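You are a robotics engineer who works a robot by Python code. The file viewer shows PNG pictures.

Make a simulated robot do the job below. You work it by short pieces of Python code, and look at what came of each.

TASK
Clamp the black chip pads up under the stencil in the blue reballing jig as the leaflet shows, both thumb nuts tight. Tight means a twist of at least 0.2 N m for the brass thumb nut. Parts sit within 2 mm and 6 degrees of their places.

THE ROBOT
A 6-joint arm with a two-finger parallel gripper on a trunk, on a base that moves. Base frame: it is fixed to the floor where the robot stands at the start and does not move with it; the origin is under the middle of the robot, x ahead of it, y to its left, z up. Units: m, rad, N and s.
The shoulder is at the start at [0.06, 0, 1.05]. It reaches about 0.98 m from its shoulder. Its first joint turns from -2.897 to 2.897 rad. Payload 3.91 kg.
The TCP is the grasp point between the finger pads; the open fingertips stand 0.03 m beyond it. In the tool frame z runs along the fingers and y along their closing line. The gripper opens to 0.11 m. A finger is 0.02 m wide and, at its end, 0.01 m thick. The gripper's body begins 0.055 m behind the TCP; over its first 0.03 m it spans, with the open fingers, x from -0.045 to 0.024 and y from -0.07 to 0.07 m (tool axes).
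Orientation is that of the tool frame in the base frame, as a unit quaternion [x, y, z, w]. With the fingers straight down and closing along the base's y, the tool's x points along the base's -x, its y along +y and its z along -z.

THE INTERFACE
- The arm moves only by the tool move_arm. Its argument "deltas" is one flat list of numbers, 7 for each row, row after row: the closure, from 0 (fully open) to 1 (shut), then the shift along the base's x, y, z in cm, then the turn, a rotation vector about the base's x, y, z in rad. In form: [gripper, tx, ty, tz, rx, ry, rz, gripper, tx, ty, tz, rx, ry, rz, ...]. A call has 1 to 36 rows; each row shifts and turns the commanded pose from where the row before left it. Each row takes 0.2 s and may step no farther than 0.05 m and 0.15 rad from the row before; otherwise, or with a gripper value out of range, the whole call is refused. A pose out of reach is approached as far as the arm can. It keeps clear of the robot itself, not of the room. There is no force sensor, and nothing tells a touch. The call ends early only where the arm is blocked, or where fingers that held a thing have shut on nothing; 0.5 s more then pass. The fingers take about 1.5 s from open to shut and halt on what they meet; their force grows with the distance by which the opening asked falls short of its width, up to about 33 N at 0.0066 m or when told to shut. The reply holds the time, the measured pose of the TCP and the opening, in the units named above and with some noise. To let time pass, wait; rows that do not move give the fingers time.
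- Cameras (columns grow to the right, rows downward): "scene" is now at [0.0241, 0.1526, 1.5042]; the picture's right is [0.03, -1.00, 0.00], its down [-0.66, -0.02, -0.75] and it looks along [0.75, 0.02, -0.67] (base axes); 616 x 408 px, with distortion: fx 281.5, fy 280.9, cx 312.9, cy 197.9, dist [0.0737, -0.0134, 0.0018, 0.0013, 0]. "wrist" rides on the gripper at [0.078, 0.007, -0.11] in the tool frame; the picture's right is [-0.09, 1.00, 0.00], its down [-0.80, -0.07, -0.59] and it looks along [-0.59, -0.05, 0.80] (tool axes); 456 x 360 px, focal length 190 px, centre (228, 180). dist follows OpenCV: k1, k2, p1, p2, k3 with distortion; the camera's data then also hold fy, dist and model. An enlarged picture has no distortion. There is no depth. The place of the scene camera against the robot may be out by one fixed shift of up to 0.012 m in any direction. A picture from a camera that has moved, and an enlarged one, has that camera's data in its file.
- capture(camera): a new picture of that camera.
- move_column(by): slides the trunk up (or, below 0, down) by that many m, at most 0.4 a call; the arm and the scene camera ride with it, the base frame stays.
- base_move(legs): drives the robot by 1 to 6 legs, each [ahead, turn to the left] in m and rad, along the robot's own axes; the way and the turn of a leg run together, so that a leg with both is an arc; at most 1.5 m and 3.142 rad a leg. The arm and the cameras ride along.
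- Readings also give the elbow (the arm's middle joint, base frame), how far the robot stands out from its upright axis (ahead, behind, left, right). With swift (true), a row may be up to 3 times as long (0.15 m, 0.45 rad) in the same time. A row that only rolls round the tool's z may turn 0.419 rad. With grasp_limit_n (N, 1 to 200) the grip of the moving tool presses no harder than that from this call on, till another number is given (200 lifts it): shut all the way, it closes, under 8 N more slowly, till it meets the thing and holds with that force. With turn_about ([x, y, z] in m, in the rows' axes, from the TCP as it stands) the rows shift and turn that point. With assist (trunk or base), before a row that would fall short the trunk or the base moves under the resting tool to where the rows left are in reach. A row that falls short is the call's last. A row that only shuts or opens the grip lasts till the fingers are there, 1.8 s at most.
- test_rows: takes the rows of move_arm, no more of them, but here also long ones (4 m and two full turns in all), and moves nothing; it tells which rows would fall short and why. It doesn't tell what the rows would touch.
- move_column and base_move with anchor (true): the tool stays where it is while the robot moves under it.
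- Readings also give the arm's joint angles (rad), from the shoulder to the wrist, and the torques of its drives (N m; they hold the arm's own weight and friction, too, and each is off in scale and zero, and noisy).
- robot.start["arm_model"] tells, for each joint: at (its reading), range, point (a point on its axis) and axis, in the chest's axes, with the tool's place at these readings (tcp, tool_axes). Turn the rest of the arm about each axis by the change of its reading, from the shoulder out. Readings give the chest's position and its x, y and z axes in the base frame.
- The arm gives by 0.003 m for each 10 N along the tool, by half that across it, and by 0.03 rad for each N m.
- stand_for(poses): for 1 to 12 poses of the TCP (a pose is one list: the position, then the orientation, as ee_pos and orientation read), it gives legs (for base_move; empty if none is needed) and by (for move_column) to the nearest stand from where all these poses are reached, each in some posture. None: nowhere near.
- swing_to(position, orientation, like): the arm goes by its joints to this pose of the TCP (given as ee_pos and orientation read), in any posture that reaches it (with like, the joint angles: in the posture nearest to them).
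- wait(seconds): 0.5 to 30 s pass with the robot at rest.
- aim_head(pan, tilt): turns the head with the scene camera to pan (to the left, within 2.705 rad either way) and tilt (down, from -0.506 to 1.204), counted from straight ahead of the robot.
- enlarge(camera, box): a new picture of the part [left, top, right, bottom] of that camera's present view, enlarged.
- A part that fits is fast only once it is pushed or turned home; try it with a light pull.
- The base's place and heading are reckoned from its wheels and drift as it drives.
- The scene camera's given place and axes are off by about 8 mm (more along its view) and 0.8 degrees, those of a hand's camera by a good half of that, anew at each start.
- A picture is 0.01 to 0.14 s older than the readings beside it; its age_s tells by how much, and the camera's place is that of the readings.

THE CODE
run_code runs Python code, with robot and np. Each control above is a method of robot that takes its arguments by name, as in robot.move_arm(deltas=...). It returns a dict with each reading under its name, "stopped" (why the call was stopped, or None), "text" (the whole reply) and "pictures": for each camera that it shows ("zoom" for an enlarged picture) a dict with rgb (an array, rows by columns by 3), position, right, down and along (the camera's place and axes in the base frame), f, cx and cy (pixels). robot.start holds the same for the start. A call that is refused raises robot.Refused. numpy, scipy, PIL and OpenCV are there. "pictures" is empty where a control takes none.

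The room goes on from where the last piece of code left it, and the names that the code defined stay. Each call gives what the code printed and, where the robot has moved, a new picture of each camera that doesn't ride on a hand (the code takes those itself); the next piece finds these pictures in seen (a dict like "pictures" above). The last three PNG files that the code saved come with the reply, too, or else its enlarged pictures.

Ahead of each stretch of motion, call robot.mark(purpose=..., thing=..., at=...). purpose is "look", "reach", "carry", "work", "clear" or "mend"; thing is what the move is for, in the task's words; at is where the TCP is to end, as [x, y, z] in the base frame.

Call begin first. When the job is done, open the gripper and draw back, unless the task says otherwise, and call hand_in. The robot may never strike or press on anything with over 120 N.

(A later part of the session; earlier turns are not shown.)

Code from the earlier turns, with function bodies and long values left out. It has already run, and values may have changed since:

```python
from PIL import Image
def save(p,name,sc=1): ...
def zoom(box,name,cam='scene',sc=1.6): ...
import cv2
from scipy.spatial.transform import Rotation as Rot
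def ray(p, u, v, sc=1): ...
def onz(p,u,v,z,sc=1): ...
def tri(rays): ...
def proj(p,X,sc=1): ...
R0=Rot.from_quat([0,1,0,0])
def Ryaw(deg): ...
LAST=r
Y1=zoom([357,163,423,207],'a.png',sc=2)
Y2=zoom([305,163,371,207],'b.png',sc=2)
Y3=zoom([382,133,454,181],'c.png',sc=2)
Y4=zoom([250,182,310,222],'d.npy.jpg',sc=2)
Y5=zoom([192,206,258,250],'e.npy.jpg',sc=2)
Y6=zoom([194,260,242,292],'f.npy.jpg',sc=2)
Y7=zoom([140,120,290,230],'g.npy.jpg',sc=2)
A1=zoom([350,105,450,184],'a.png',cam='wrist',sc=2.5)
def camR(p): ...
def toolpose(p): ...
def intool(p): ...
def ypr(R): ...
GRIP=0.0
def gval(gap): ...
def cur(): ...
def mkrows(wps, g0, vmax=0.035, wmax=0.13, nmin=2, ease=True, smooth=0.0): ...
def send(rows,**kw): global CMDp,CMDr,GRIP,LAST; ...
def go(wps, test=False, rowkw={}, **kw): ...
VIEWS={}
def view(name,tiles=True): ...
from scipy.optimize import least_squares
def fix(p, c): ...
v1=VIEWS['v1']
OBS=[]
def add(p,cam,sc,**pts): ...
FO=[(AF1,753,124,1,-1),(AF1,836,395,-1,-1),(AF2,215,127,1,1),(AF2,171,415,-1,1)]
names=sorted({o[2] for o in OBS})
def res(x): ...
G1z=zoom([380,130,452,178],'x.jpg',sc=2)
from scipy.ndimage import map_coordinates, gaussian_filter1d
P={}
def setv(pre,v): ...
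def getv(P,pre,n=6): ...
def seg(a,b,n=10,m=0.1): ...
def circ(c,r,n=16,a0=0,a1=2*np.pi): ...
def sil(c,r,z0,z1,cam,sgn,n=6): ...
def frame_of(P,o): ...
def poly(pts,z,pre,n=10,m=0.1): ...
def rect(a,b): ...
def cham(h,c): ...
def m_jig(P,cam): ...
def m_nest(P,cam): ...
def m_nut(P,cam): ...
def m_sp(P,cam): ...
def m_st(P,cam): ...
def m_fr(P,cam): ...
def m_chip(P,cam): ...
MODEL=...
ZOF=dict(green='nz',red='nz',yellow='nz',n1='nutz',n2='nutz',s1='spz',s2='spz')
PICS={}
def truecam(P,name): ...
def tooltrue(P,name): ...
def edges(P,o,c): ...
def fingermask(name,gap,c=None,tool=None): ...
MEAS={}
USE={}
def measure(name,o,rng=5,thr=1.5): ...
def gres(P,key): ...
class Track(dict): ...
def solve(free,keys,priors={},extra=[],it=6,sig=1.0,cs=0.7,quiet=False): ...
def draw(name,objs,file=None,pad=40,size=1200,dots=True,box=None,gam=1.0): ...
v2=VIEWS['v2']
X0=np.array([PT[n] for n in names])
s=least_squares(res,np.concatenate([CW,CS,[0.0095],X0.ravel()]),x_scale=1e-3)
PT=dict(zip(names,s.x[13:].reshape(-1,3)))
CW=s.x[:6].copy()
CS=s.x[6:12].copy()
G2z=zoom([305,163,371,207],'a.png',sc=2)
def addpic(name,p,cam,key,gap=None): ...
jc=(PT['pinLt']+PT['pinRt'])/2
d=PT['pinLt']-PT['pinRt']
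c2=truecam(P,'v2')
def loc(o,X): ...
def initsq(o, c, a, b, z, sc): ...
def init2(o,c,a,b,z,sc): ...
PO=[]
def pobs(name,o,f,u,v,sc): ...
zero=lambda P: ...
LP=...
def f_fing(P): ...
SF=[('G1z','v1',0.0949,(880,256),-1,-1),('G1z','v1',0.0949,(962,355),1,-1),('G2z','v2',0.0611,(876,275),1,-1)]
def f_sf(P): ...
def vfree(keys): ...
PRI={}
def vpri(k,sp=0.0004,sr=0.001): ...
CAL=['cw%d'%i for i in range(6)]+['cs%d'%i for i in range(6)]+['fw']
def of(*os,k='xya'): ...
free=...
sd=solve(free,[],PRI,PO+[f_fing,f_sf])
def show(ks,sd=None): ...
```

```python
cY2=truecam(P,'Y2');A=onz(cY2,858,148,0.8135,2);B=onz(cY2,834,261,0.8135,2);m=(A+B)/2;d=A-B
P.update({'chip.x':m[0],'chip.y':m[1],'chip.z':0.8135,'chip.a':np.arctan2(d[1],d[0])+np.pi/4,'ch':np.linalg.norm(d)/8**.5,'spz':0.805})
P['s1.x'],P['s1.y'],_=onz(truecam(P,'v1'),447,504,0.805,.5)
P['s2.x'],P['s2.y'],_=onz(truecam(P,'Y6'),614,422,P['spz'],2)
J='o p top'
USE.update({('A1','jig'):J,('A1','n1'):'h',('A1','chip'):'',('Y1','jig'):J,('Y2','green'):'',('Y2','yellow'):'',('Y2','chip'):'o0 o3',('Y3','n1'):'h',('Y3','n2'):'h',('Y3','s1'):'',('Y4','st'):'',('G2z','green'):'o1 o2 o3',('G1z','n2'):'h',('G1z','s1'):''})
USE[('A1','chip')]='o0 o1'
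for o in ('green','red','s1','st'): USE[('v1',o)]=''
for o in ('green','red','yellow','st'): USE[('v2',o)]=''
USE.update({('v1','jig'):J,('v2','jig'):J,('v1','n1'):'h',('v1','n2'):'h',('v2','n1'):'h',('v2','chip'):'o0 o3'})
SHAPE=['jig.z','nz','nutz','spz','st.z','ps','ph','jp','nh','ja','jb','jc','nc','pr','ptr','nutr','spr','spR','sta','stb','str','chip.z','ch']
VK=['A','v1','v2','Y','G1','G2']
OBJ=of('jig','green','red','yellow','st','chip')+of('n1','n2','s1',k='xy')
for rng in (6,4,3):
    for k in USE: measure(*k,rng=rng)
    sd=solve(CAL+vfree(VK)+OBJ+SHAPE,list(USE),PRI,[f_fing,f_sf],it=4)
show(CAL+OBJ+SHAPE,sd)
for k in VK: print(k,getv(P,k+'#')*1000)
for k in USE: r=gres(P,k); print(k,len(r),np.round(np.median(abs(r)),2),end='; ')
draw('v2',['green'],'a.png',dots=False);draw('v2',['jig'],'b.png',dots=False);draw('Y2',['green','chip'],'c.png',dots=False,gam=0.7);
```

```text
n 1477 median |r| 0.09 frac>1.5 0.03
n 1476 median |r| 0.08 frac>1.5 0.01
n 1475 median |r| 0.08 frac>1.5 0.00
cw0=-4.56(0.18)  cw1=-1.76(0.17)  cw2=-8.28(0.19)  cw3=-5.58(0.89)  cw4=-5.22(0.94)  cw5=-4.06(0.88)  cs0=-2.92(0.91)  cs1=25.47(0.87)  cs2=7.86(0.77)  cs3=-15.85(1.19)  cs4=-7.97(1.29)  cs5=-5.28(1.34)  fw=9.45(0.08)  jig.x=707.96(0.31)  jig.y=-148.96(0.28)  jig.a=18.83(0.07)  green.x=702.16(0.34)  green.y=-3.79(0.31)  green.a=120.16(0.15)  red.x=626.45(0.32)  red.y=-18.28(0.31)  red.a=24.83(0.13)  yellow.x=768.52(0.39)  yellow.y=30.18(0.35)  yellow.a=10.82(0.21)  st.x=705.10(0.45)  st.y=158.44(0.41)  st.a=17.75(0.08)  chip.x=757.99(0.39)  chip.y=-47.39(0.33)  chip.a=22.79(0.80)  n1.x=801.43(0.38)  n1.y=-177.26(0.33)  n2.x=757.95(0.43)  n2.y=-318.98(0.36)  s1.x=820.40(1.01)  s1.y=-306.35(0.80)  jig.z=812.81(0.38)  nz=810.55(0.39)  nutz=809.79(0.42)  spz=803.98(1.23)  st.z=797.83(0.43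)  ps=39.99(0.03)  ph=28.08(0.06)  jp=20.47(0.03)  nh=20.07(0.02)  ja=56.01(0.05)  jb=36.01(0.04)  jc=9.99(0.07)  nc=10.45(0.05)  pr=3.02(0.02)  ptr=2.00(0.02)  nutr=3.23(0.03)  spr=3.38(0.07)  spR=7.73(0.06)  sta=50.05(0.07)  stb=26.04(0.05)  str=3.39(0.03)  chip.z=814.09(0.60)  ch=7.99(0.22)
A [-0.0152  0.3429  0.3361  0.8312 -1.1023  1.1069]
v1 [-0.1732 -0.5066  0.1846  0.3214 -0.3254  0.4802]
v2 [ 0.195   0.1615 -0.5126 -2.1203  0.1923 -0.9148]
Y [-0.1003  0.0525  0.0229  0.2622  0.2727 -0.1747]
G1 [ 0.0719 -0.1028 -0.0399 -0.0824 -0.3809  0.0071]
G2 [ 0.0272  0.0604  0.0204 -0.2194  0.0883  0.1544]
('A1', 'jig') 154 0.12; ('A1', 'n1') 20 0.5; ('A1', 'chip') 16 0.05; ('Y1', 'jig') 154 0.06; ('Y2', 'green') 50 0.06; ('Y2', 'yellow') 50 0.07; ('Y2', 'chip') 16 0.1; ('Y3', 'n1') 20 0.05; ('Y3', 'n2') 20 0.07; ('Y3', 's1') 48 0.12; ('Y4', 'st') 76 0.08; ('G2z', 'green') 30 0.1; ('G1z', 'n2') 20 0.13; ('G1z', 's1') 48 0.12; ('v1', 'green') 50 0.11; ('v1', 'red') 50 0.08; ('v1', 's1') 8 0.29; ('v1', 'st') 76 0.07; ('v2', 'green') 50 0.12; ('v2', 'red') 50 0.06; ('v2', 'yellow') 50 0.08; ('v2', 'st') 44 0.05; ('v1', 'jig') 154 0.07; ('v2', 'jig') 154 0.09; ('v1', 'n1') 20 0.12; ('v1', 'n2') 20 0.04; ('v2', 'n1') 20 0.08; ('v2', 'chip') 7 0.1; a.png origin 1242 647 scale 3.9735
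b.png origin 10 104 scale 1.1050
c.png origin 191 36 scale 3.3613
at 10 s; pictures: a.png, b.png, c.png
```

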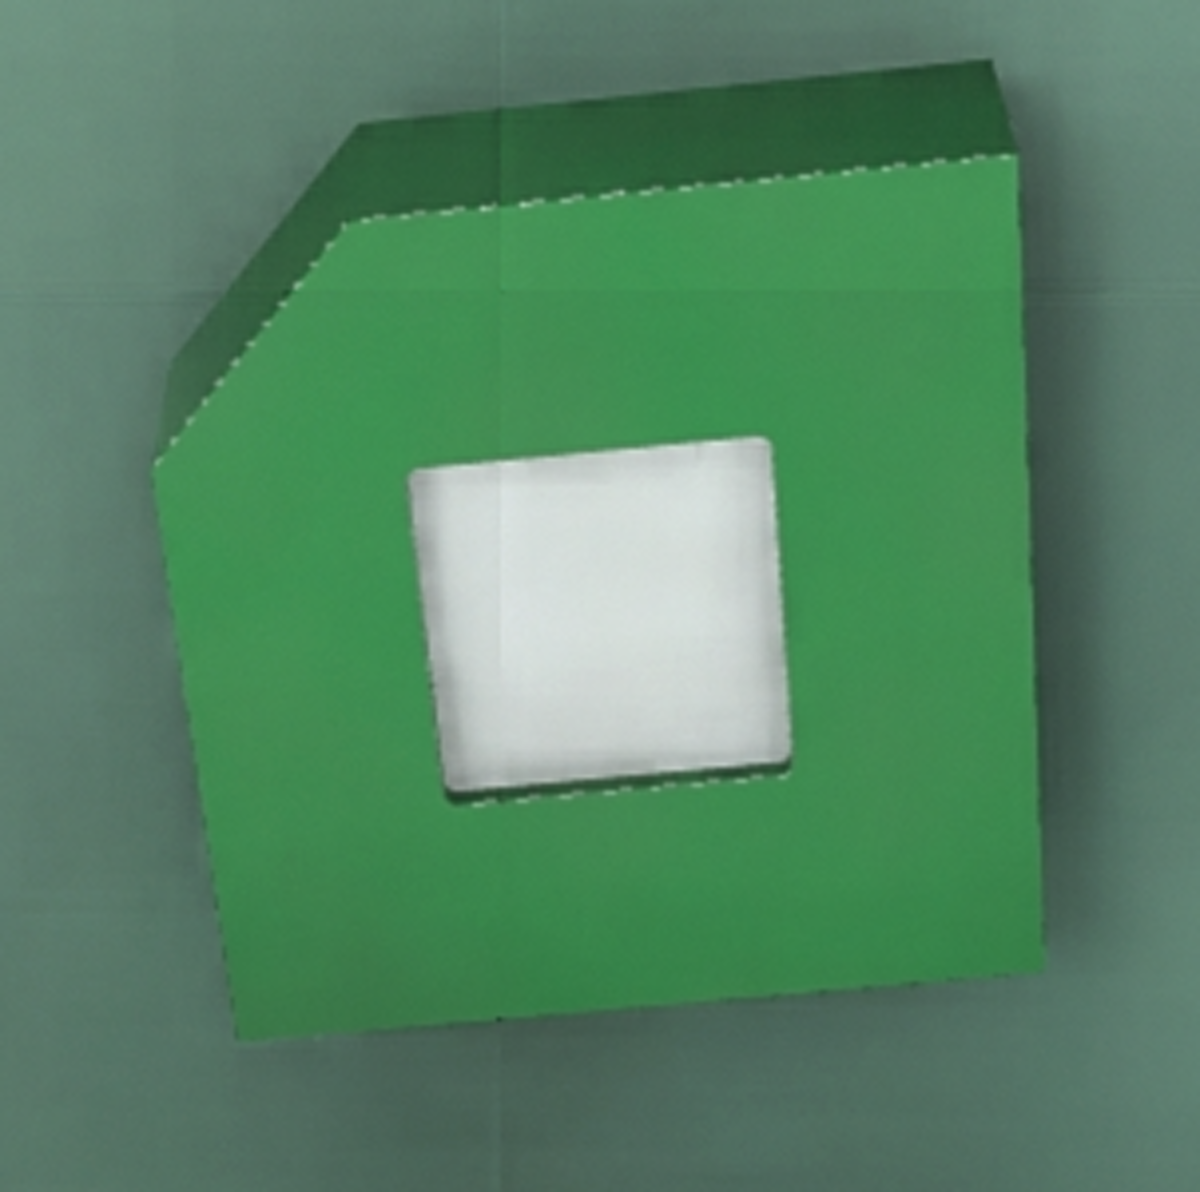

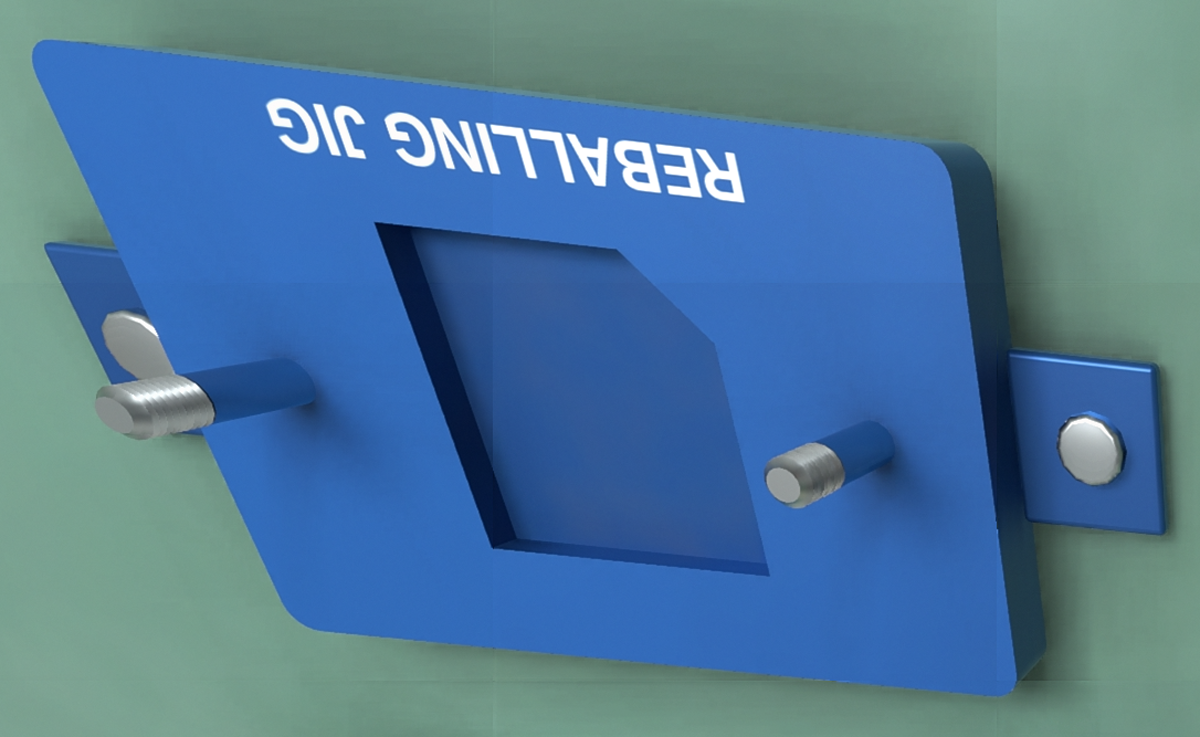

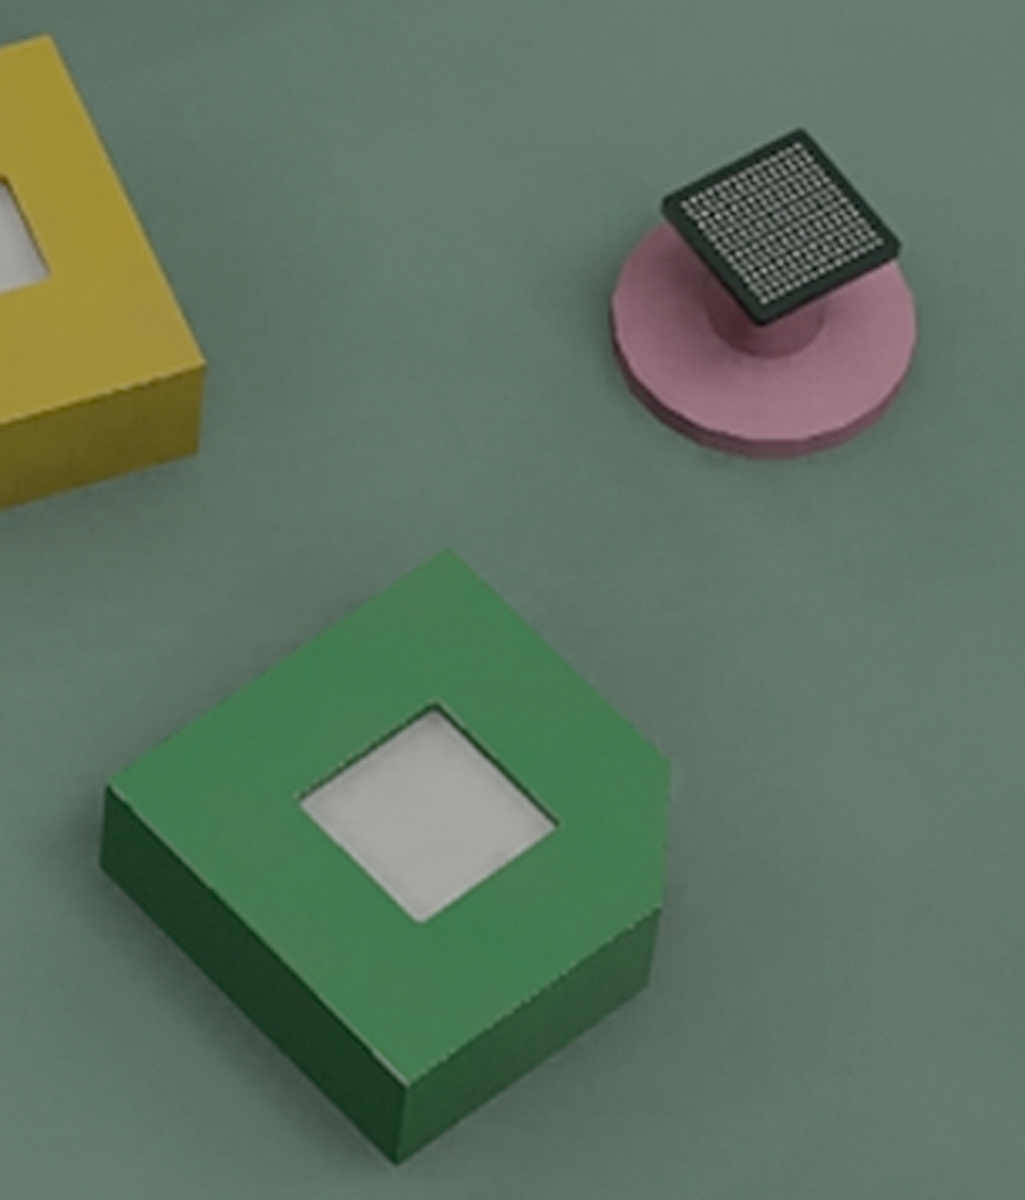

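```python
def depth(name,o,lx,ly,u,v):
    c=truecam(P,name);t,R=frame_of(P,o);x,e=tri([ray(c,u,v),(t+R@np.array([lx,ly,0]),R[:,2])]); return round((x[2]-t[2])*1000,2),round(e[0]*2000,2)
print('jig pocket',depth('v2','jig',P['jp'],-P['jp'],10+515/1.105,104+540/1.105),depth('Y1','jig',P['jp'],-P['jp'],651/2,267/2))
print('nest h',depth('v2','green',P['nh'],P['nh'],1242+991/3.9735,647+59/3.9735),depth('Y2','green',P['nh'],P['nh'],191+398/3.3613,36+1166/3.3613))
c2=truecam(P,'v2')
for u,v in [(590,452),(425,630),(781,600),(620,790),(620,774)]: print(loc('green',onz(c2,1242+u/3.9735,647+v/3.9735,P['nz']))*1000)
print(c2['position'],P['nz'])
print('nest pocket',depth('v2','green',0.0,-0.0085,1242+620/3.9735,647+774/3.9735))
draw('A1',['chip'],'a.png',pad=50,size=900);draw('v2',['chip'],'b.png',pad=60,size=900);draw('v1',['s1'],'c.png',size=700);
```

```text
jig pocket (np.float64(-5.38), np.float64(0.1)) (np.float64(-5.65), np.float64(0.13))
nest h (np.float64(-13.81), np.float64(0.11)) (np.float64(-13.44), np.float64(0.2))
[0.1072 8.3764 0.    ]
[-8.367   0.5451  0.    ]
[8.3623 0.4032 0.    ]
[ 0.0622 -8.4316  0.    ]
[ 0.1321 -7.6062  0.    ]
[ 0.6259 -0.0421  1.0118] 0.8105452585116789
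nest pocket (np.float64(-1.95), np.float64(0.08))
a.png origin 331 117 scale 6.7164
b.png origin 975 868 scale 4.3478
c.png origin 829 950 scale 5.4688
at 10 s; pictures: a.png, b.png, c.png
```

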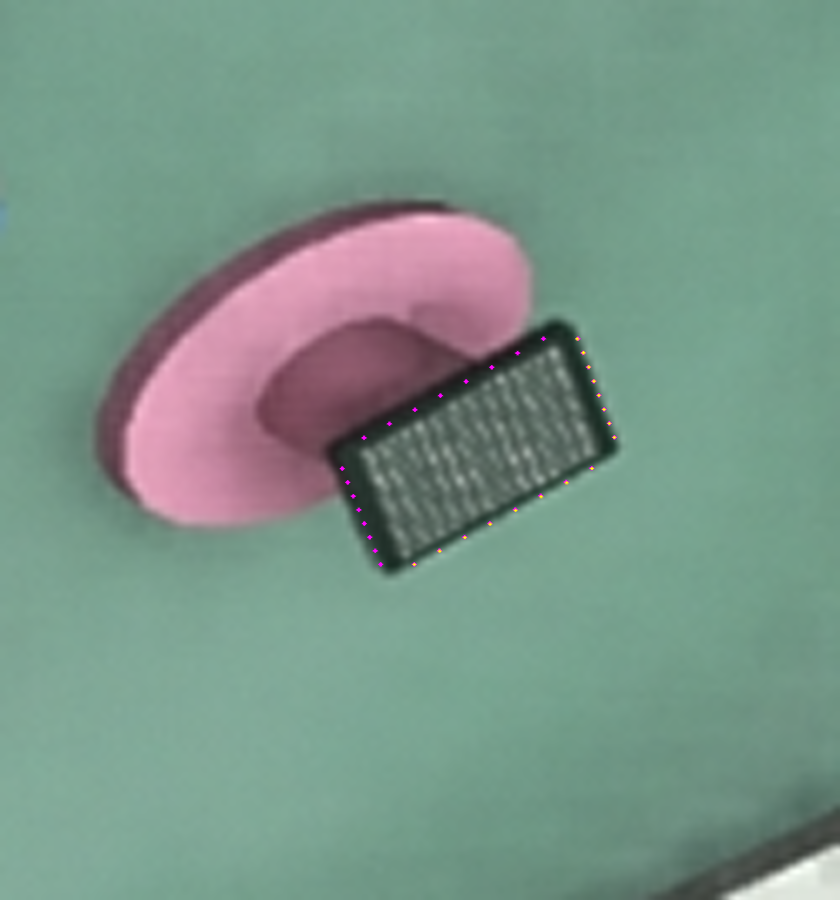

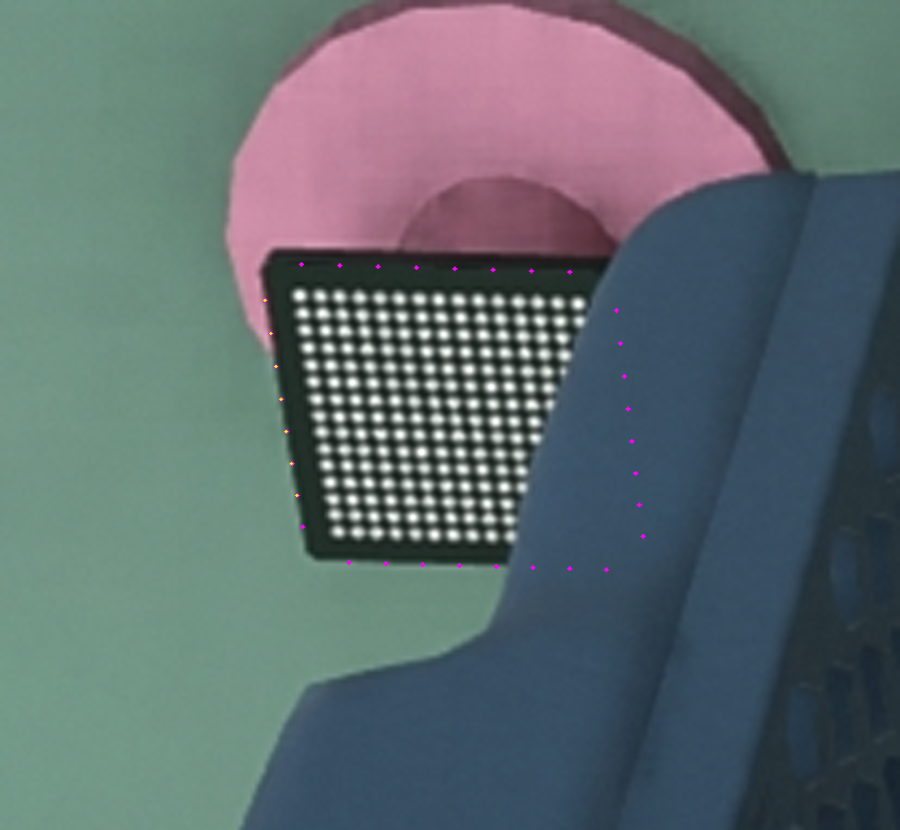

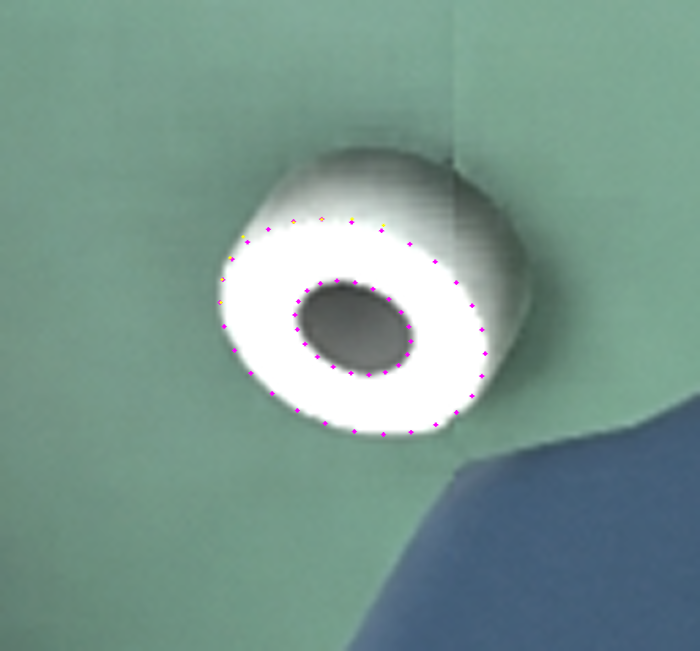

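```python
def fingermask(name,gap,c=None,tool=None):
    c=c or truecam(P,name); t,R=tool or tooltrue(P,name); m=np.zeros(c['rgb'].shape[:2],np.uint8)
    boxes=[((-.0103,.0103),(s*(gap/2-0.0003),s*(gap/2+w)),zz) for s in (1,-1) for w,zz in ((0.0105,(0.0305,0.0)),(0.0165,(0.007,-0.055)))]+[((-0.045,0.026),(-0.075,0.075),(-0.054,-0.07))]
    for bx,by,bz in boxes:
        X=np.array([[x,y,z] for x in bx for y in by for z in bz])@R.T+t
        cv2.fillConvexPoly(m,cv2.convexHull(np.round(proj(c,X)).astype(np.int32)),1)
    return cv2.dilate(m,np.ones((5,5),np.uint8))
v1['mask']=fingermask('v1',0.0949);v2['mask']=fingermask('v2',0.0611)
robot.mark(purpose='reach',thing='green chip nest',at=[0.7022,-0.0038,0.8348])
go([([0.7022,-0.0038,0.8350],30.16,gval(0.052))],rowkw=dict(vmax=0.018))
def snap(name,file='a.png'):
    V=view(name); addpic(name,V,'w',name,LAST['finger_gap']); vpri(name,0.0005,0.0015)
    if file: Image.fromarray(V['rgb']).resize((1368,720),Image.LANCZOS).save(file)
    return V
def locate(name,use,rngs=(10,5,3)):
    for o,s in use.items(): USE[(name,o)]=s
    ks=[(name,o) for o in use]; key=PICS[name][2]
    for rng in rngs:
        for k in ks: measure(*k,rng=rng)
        solve(vfree([key]),ks,PRI,it=4,cs=max(0.7,rng/3),quiet=rng!=rngs[-1])
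    print(name,'corr',getv(P,key+'#')*1000)
    if PICS[name][1]=='w':
        t,R=tooltrue(P,name); print(' true TCP',t*1000,ypr(R)); return t,R
snap('v3'); locate('v3',dict(jig=J,green='',red='',yellow=''))
```

```text
t 11.2 stop None gap 0.0512 
 camTCP [ 0.703  -0.0044  0.8346] yaw 29.93 [ 0.1518 -0.1784] 
 ee [ 0.7033 -0.0044  0.835 ] yaw 30.02 [ 0.0297 -0.1107] 
 cmd [ 0.7034 -0.0036  0.8336] yaw 30.16 [-0.0186 -0.1144] 
 q [-0.426, 0.525, 0.0, 2.283, -0.01, 0.332, -0.393] 
 tq [0.55, -19.52, -0.37, -3.98, -0.08, 0.08, -0.09] trunk [-0.475, 0.135]
n 200 median |r| 0.11 frac>1.5 0.01
v3 corr [-0.4213 -0.0802 -0.2961  1.7957 -0.3667  1.7843]
 true TCP [702.5619  -4.5013 834.2901] (np.float64(30.029578735563938), array([ 0.1731, -0.0752]))
at 11 s; pictures: scene, a.png
```

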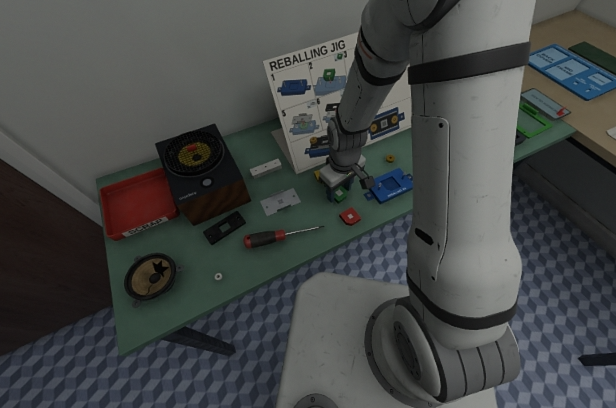

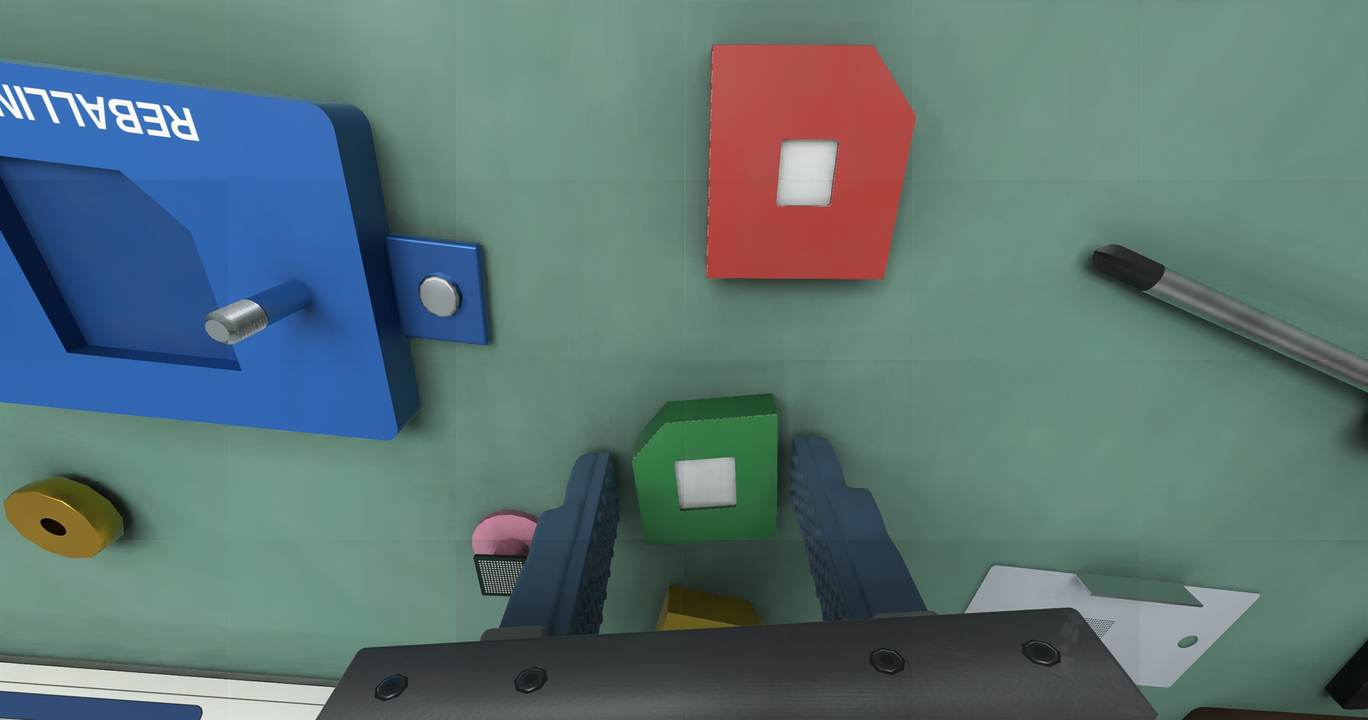

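```python
PAIR={}
_tc=truecam
def truecam(P,name):
    q=_tc(P,name); w=name if PICS[name][1]=='w' else PAIR.get(name)
    q['toolf']=(lambda: tooltrue(P,w)) if w else None
    return q
R0m=R0.as_matrix()
def wframe(P,o,c):
    t,R=frame_of(P,o)
    if o.startswith('H'):
        tt,RR=c['toolf'](); RR=RR@R0m.T; return tt+RR@t,RR@R
    return t,R
def edges(P,o,c):
    t,R=wframe(P,o,c); E=MODEL[o](P,R.T@(c['position']-t))
    return {k:(X@R.T+t,T@R.T) for k,(X,T) in E.items()}
def hold(o,name,h=None):
    h=h or 'H'+o; tt,RR=tooltrue(P,name); RR=RR@R0m.T; t,R=frame_of(P,o); l=RR.T@(t-tt); L=RR.T@R
    a=np.arctan2(L[1,0],L[0,0]); rv=Rot.from_matrix(L@Rot.from_euler('z',-a).as_matrix()).as_rotvec()
    P.update({h+'.x':l[0],h+'.y':l[1],h+'.z':l[2],h+'.a':a,h+'.rx':rv[0],h+'.ry':rv[1]}); MODEL[h]=MODEL[o]; show(six(h)); return h
def six(h): return [h+'.'+k for k in ('x','y','z','a','rx','ry')]
P['gp']=0.0084
def m_green(P,cam):
    E=m_nest(P,cam); E.update(poly(rect(P['gp'],P['gp']),0,'w',8,0.15)); return E
MODEL['green']=m_green
hold('green','v3')
robot.mark(purpose='reach',thing='green chip nest',at=[0.7022,-0.0038,0.8348])
send([[1,0,0,0,0,0,0]],grasp_limit_n=15)
snap('v4',None); locate('v4',dict(jig=J,red='',yellow=''))
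P['Hgreen.y']=0
def fitobj(o,uses,free,pri={},rngs=(8,4,3),viewsfree=[],also=[]):
    for n,s in uses.items(): USE[(n,o)]=s
    ks=[(n,o) for n in uses]
    for rng in rngs:
        for k in ks: measure(*k,rng=rng)
        sd=solve(free+vfree(viewsfree),ks+also,{**PRI,**pri},it=4,cs=max(0.7,rng/3),quiet=rng!=rngs[-1])
    show(free,sd)
fitobj('Hgreen',dict(v4='o'),six('Hgreen'))
```

```text
Hgreen.x=-0.04  Hgreen.y=0.88  Hgreen.z=-23.74  Hgreen.a=90.13  Hgreen.rx=0.15  Hgreen.ry=0.11
t 12.4 stop None gap 0.0395 
 camTCP [ 0.7031 -0.0044  0.8344] yaw 29.93 [ 0.1113 -0.1687] 
 ee [ 0.7035 -0.0043  0.8348] yaw 30.02 [ 0.0297 -0.1107] 
 cmd [ 0.7034 -0.0036  0.8336] yaw 30.16 [-0.0186 -0.1144] 
 q [-0.426, 0.525, 0.0, 2.283, -0.009, 0.333, -0.394] 
 tq [0.63, -18.83, -0.3, -4.14, -0.05, -0.08, -0.08] trunk [-0.475, 0.135]
n 150 median |r| 0.11 frac>1.5 0.00
v4 corr [-0.4279 -0.0583 -0.2041  1.7851 -0.4662  1.7928]
 true TCP [702.6752  -4.4558 834.2372] (np.float64(30.034112830508494), array([ 0.1382, -0.0662]))
n 30 median |r| 0.15 frac>1.5 0.03
Hgreen.x=-0.17(0.35)  Hgreen.y=-0.03(0.08)  Hgreen.z=-23.69(0.63)  Hgreen.a=90.00(0.32)  Hgreen.rx=0.23(0.51)  Hgreen.ry=0.06(0.49)
at 12 s; pictures: scene, 160_zoom.png, 161_zoom.png, 162_zoom.png
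```

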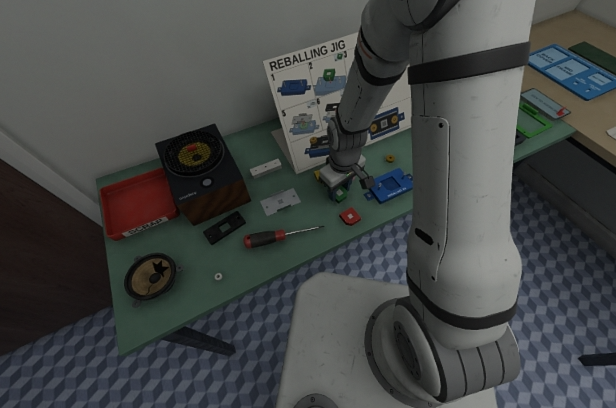

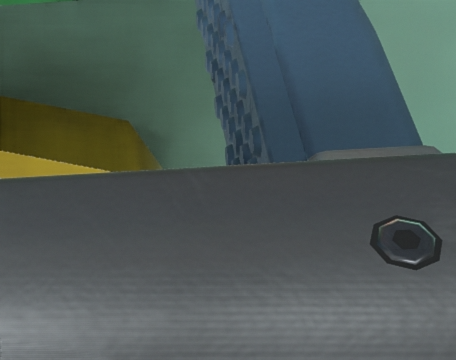

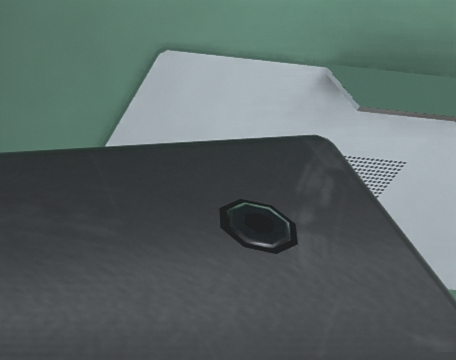

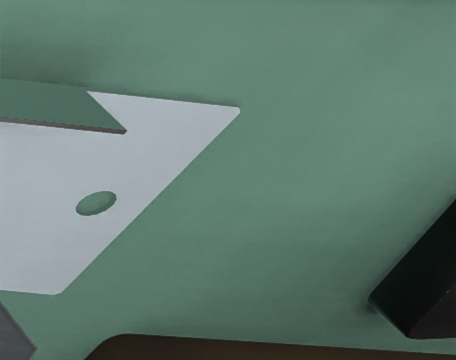

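```python
JX,JY=P['jig.x'],P['jig.y'];YAW=np.degrees(P['jig.a'])-90
robot.mark(purpose='carry',thing='green chip nest',at=[JX,JY,0.8447])
go([([0.703,-0.0044,0.865],30,1),([0.704,-0.04,0.905],5,1),([JX,JY,0.905],YAW,1),([JX,JY,0.858],YAW,1)],rowkw=dict(vmax=0.022,wmax=0.14,smooth=0.8))
snap('v5'); locate('v5',dict(jig='o top',n1='h',n2='h',s1=''),rngs=(14,8,4,3))
G5=zoom([357,158,423,202],'b.png',sc=2)
```

```text
t 16.7 stop None gap 0.0395 
 camTCP [ 0.7076 -0.1488  0.858 ] yaw -70.99 [0.3639 0.1045] 
 ee [ 0.7082 -0.1485  0.8581] yaw -70.94 [0.3863 0.1471] 
 cmd [ 0.7082 -0.1481  0.8572] yaw -70.94 [0.0783 0.117 ] 
 q [-0.059, 0.485, 0.0, 2.241, 0.01, 0.41, 0.981] 
 tq [0.81, -18.69, -0.31, -5.28, 0.0, -0.1, -0.13] trunk [-0.475, 0.135]
n 79 median |r| 0.15 frac>1.5 0.00
v5 corr [ 1.1325  1.5927  0.2189 -0.8266 -1.3159  2.2766]
 true TCP [ 708.7137 -147.1664  858.2032] (np.float64(-70.85594316821815), array([0.4391, 0.0581]))
at 17 s; pictures: scene, a.png, b.png
```

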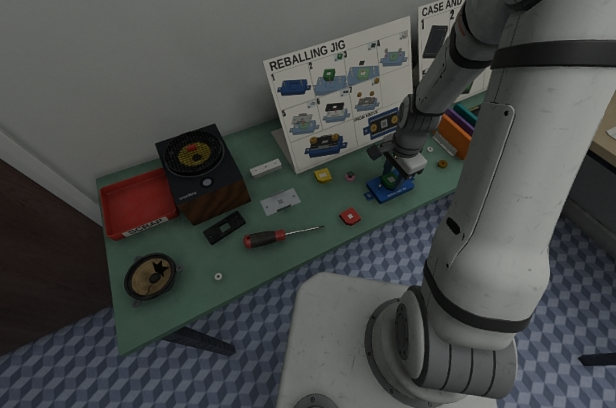

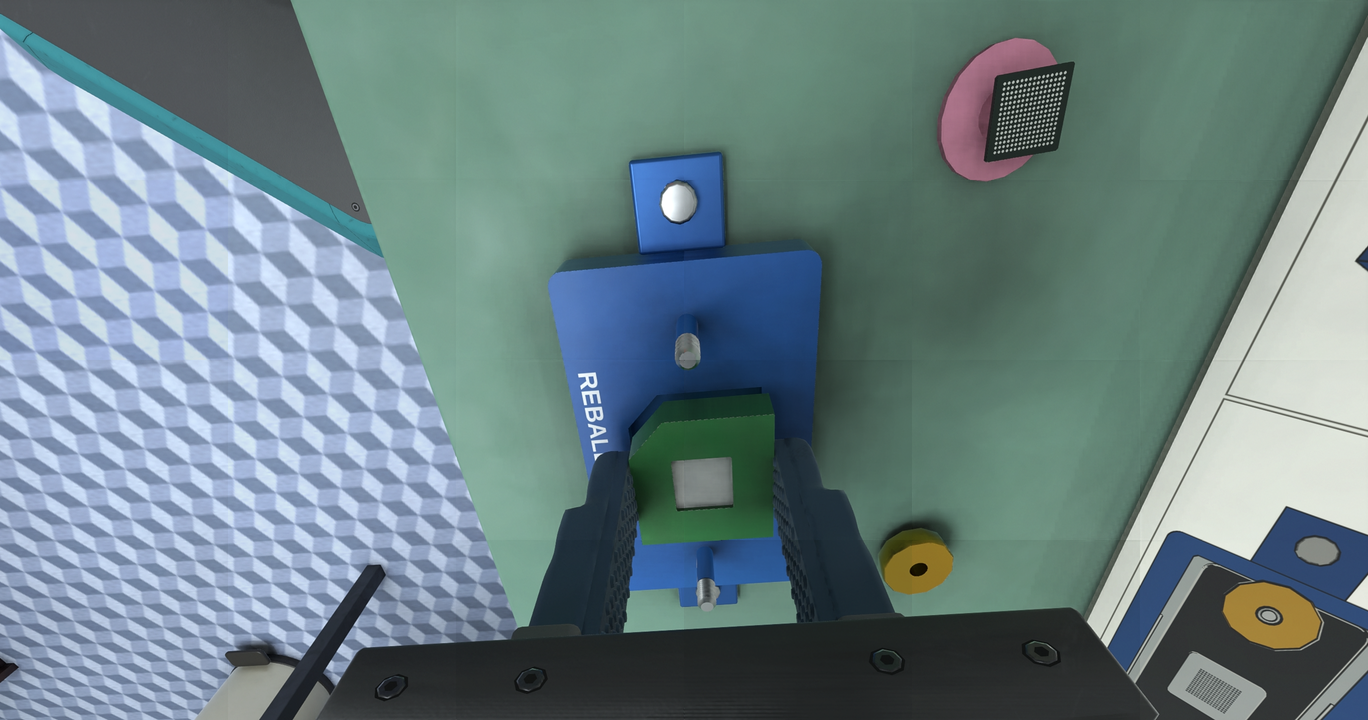

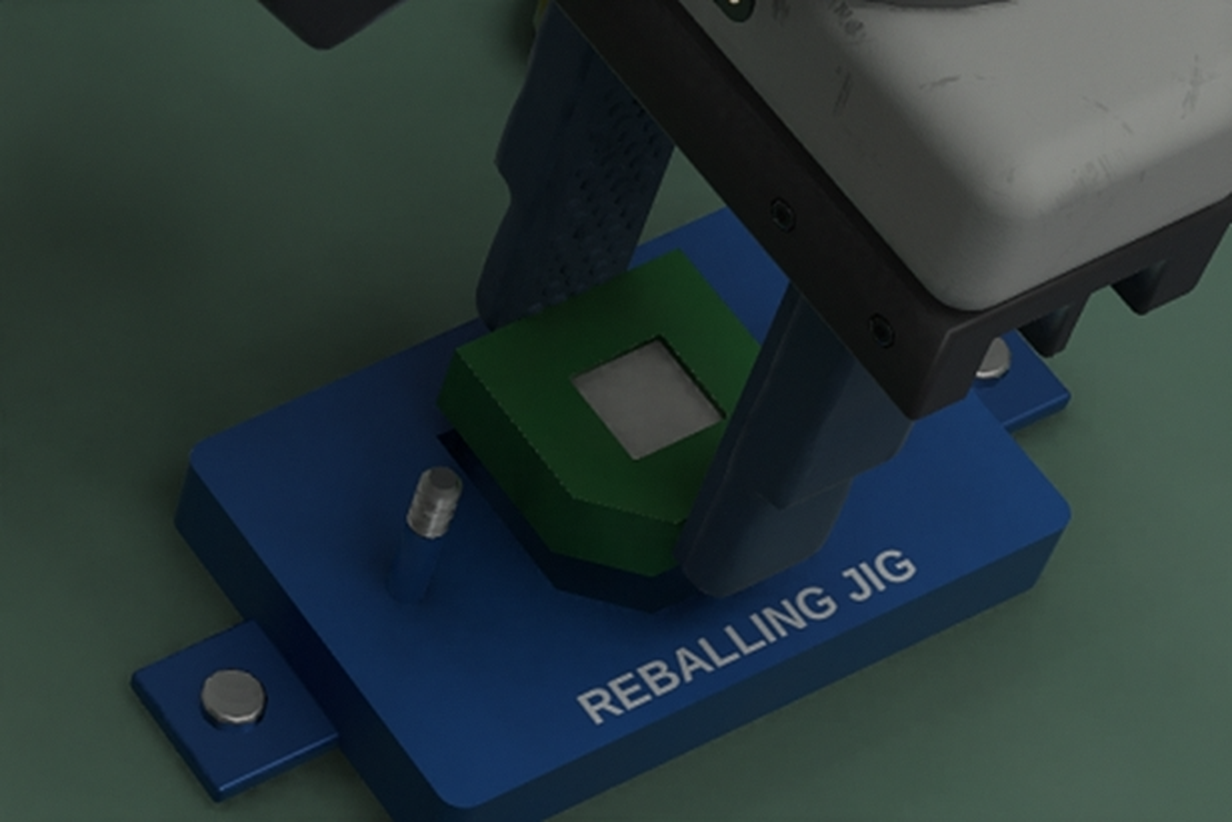

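```python
def tooltrue(P,name):
    p,cam,key=PICS[name]
    if 'tp' not in p: p['tp']=toolpose(p)
    t,R=p['tp']; c=getv(P,key+'#'); R=Rot.from_rotvec(c[3:]+getv(P,'gb',3)).as_matrix()@R
    return t+c[:3]+R@getv(P,'to',3),R
def scenepic(name,p,pair):
    addpic(name,p,'s',name); PAIR[name]=pair; vpri(name,0.0004,0.001)
    p['mask']=fingermask(name,VIEWS[pair]['read']['finger_gap'],tool=tooltrue(P,pair))
scenepic('G5',G5,'v5'); locate('G5',dict(jig='o1 o2 topL'))
fitobj('Hgreen',dict(v5='o w1 w0 w2',G5='o1 o2 o4 w1 w2'),six('Hgreen'))
USE[('v5','chip')]='o0 o1';USE[('v5','jig')]='o top p1';USE[('v3','chip')]='o0 o3';USE[('v3','n1')]='h';USE[('v3','green')]='o';USE[('v1','green')]='o';USE[('v2','green')]='o';USE[('Y2','green')]='o'
for k in [('v5','n2'),('v5','s1')]: USE.pop(k)
VK+=['v3','v4','v5','G5']; EXT=['gb0','gb1','gb2','to0','to1']
for k in EXT: PRI[k]=(0,0.01 if k[0]=='g' else 0.002)
SHAPE+=['gp']
def bundle(more=[],rngs=(4,3)):
    for rng in rngs:
        for k in USE: measure(*k,rng=rng)
        sd=solve(CAL+EXT+vfree(VK)+OBJ+SHAPE+more,list(USE),PRI,[f_fing,f_sf],it=3,sig=0.5)
    show(CAL+EXT+OBJ+SHAPE+more,sd)
    for k in VK: print(k,getv(P,k+'#')*1000, ((np.array(VIEWS[k]['read']['ee_pos'])-tooltrue(P,k)[0])*1000) if k in VIEWS else '')
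bundle(six('Hgreen'))
def rel(h,name,ref='jig',pt=(0,0,0)):
    t,R=wframe(P,h,truecam(P,name)); tj,Rj=frame_of(P,ref); l=Rj.T@(t+R@np.array(pt)-tj); L=Rj.T@R
    print(h,pt,'in',ref,l*1000,'yaw %.2f'%np.degrees(np.arctan2(L[1,0],L[0,0])),'tilt',np.degrees(L[:2,2])); return l,L
rel('Hgreen','v5',pt=(0,0,-0.0138))
draw('v5',['jig','Hgreen'],'a.png');draw('v5',['chip'],'b.png',size=800);
```

```text
n 40 median |r| 0.07 frac>1.5 0.03
G5 corr [-0.0168  0.0299  0.0496 -0.0931 -0.1216 -0.0512]
n 91 median |r| 0.23 frac>1.5 0.00
Hgreen.x=-0.10(0.11)  Hgreen.y=-0.00(0.03)  Hgreen.z=-23.86(0.18)  Hgreen.a=90.00(0.25)  Hgreen.rx=0.17(0.41)  Hgreen.ry=0.00(0.19)
n 2160 median |r| 0.08 frac>1.5 0.01
n 2158 median |r| 0.08 frac>1.5 0.00
cw0=-4.80(0.26)  cw1=-1.79(0.18)  cw2=-8.30(0.19)  cw3=-5.74(1.01)  cw4=-4.10(1.39)  cw5=-2.66(1.15)  cs0=-3.05(0.69)  cs1=26.71(0.60)  cs2=7.98(0.58)  cs3=-15.30(0.76)  cs4=-7.14(0.99)  cs5=-5.69(1.29)  fw=9.45(0.08)  gb0=-2.23(1.01)  gb1=-1.08(1.02)  gb2=1.37(1.94)  to0=1.21(0.36)  to1=0.31(0.38)  jig.x=706.86(0.36)  jig.y=-149.13(0.39)  jig.a=18.83(0.07)  green.x=701.08(0.37)  green.y=-4.10(0.39)  green.a=120.18(0.09)  red.x=625.42(0.35)  red.y=-18.57(0.36)  red.a=24.87(0.08)  yellow.x=767.37(0.40)  yellow.y=29.83(0.44)  yellow.a=10.83(0.12)  st.x=704.01(0.47)  st.y=157.94(0.42)  st.a=17.77(0.08)  chip.x=756.72(0.37)  chip.y=-47.68(0.42)  chip.a=22.81(0.17)  n1.x=800.24(0.39)  n1.y=-177.41(0.46)  n2.x=756.84(0.47)  n2.y=-319.06(0.45)  s1.x=818.79(0.55)  s1.y=-306.07(0.53)  jig.z=813.11(0.28)  nz=810.73(0.29)  nutz=810.15(0.29)  spz=804.94(0.49)  st.z=797.96(0.30)  ps=39.96(0.02)  ph=28.02(0.03)  jp=20.46(0.01)  nh=20.04(0.01)  ja=55.96(0.03)  jb=35.98(0.02)  jc=9.99(0.02)  nc=10.42(0.02)  pr=3.02(0.01)  ptr=2.01(0.01)  nutr=3.25(0.01)  spr=3.35(0.03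)  spR=7.73(0.03)  sta=49.98(0.04)  stb=26.01(0.03)  str=3.39(0.02)  chip.z=814.39(0.32)  ch=8.02(0.04)  gp=8.35(0.02)  Hgreen.x=-0.26(0.13)  Hgreen.y=-0.03(0.08)  Hgreen.z=-23.56(0.21)  Hgreen.a=89.95(0.13)  Hgreen.rx=0.29(0.18)  Hgreen.ry=0.01(0.11)
A [-0.0825 -0.0199  0.3512  0.2325 -0.7999  0.8863] 
v1 [-0.0182 -0.5192  0.1959  0.1619  0.2834 -0.4953] [ 1.8063 -0.9381  0.6505]
v2 [ 0.3373  0.34   -0.5277 -2.1874  0.488  -1.8842] [2.38   0.3141 2.0922]
Y [-0.0549  0.0313  0.0782  0.2919  0.2618 -0.0366] 
G1 [ 0.096  -0.1399 -0.0567 -0.1631 -0.3963 -0.0394] 
G2 [ 0.0304  0.0315  0.034  -0.2053  0.1098  0.1342] 
v3 [-0.279   0.0675 -0.2201  1.8801 -0.2227  0.8755] [1.7962 0.288  0.6375]
v4 [-0.2896  0.0872 -0.1007  2.1012 -0.5013  0.9082] [1.8868 0.3449 0.4626]
v5 [0.2098 0.1527 0.3035 0.0027 0.7635 1.6068] [ 0.5109 -1.1355 -0.1867]
G5 [-0.0728  0.0878 -0.052   0.0382  0.0068 -0.0724] 
Hgreen (0, 0, -0.0138) in jig [1.6261 1.5759 7.8181] yaw 0.31 tilt [-0.6478  0.1276]
a.png origin 1064 274 scale 1.2133
b.png origin 1934 85 scale 2.8881
at 17 s; pictures: a.png, b.png
```

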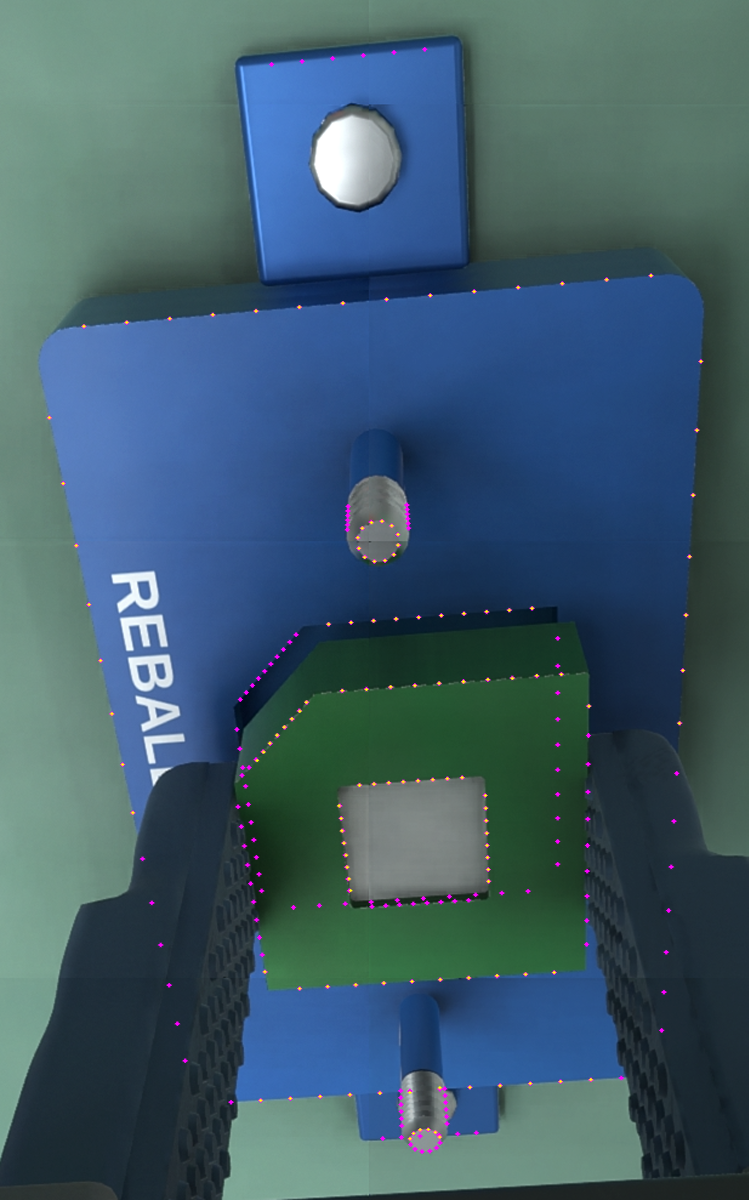

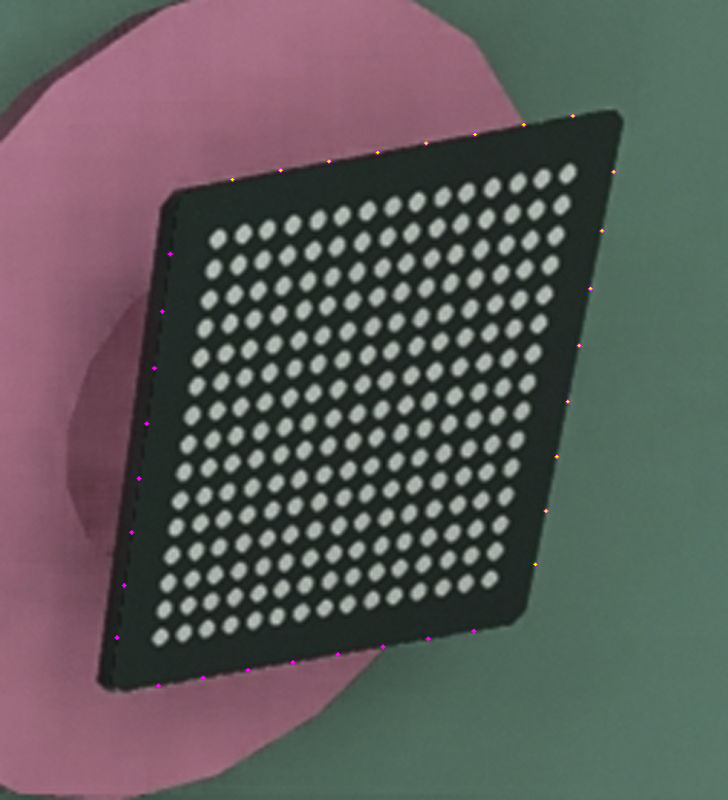

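```python
def steer(h,name,pt,target,yaw=0,level=True,ref='jig',g=None,nmin=3,gain=1.0,rowkw={},dry=False,**kw):
    # bring point pt of held object h to target (ref frame); level it and set its yaw
    t,R=wframe(P,h,truecam(P,name)); tj,Rj=frame_of(P,ref); tt,_=tooltrue(P,name); X=t+R@np.array(pt); L=Rj.T@R
    rv=np.cross(R[:,2],[0,0,1])*(gain if level else 0)
    if yaw is not None: rv[2]=(np.radians(yaw)-np.arctan2(L[1,0],L[0,0])+np.pi)%(2*np.pi)-np.pi
    d=tj+Rj@np.array(target)-(tt+Rot.from_rotvec(rv).apply(X-tt))
    print('steer',d*1000,np.degrees(rv))
    if dry: return d,rv
    return send(mkrows([(d,rv,GRIP if g is None else g)],GRIP,nmin=nmin,**rowkw),**kw)
robot.mark(purpose='carry',thing='green chip nest',at=[0.7069,-0.1491,0.8447])
steer('Hgreen','v5',(0,0,-0.0138),(0,0,0.0018))
snap('v6',None); setv('v6#',getv(P,'v5#')); locate('v6',dict(jig='o top',n1='h',chip='o0 o1'))
rel('Hgreen','v6',pt=(0,0,-0.0138)); draw('v6',['jig','Hgreen'],'a.png',size=900);
```

```text
steer [-0.6049 -1.959  -6.0179] [-0.0883  0.6543 -0.3064]
t 17.7 stop None gap 0.0395 
 camTCP [ 0.7073 -0.151   0.8511] yaw -71.36 [-0.6724  0.2663] 
 ee [ 0.708  -0.151   0.8515] yaw -71.29 [-0.692   0.2143] 
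 cmd [ 0.7076 -0.1501  0.8512] yaw -71.24 [-0.5757  0.03  ] 
 q [-0.054, 0.503, 0.0, 2.232, 0.007, 0.421, 0.988] 
 tq [0.76, -19.4, -0.27, -4.5, -0.04, -0.08, -0.1] trunk [-0.475, 0.135]
n 89 median |r| 0.11 frac>1.5 0.01
v6 corr [0.0921 0.2949 1.1543 0.5074 1.0848 0.8713]
 true TCP [ 707.2911 -149.4322  852.2972] (np.float64(-71.2327048649477), array([-0.673,  0.166]))
Hgreen (0, 0, -0.0138) in jig [-0.0275  0.0852  1.8323] yaw -0.11 tilt [ 0.29   -0.3888]
a.png origin 1065 262 scale 0.8815
at 18 s; pictures: scene, a.png
```

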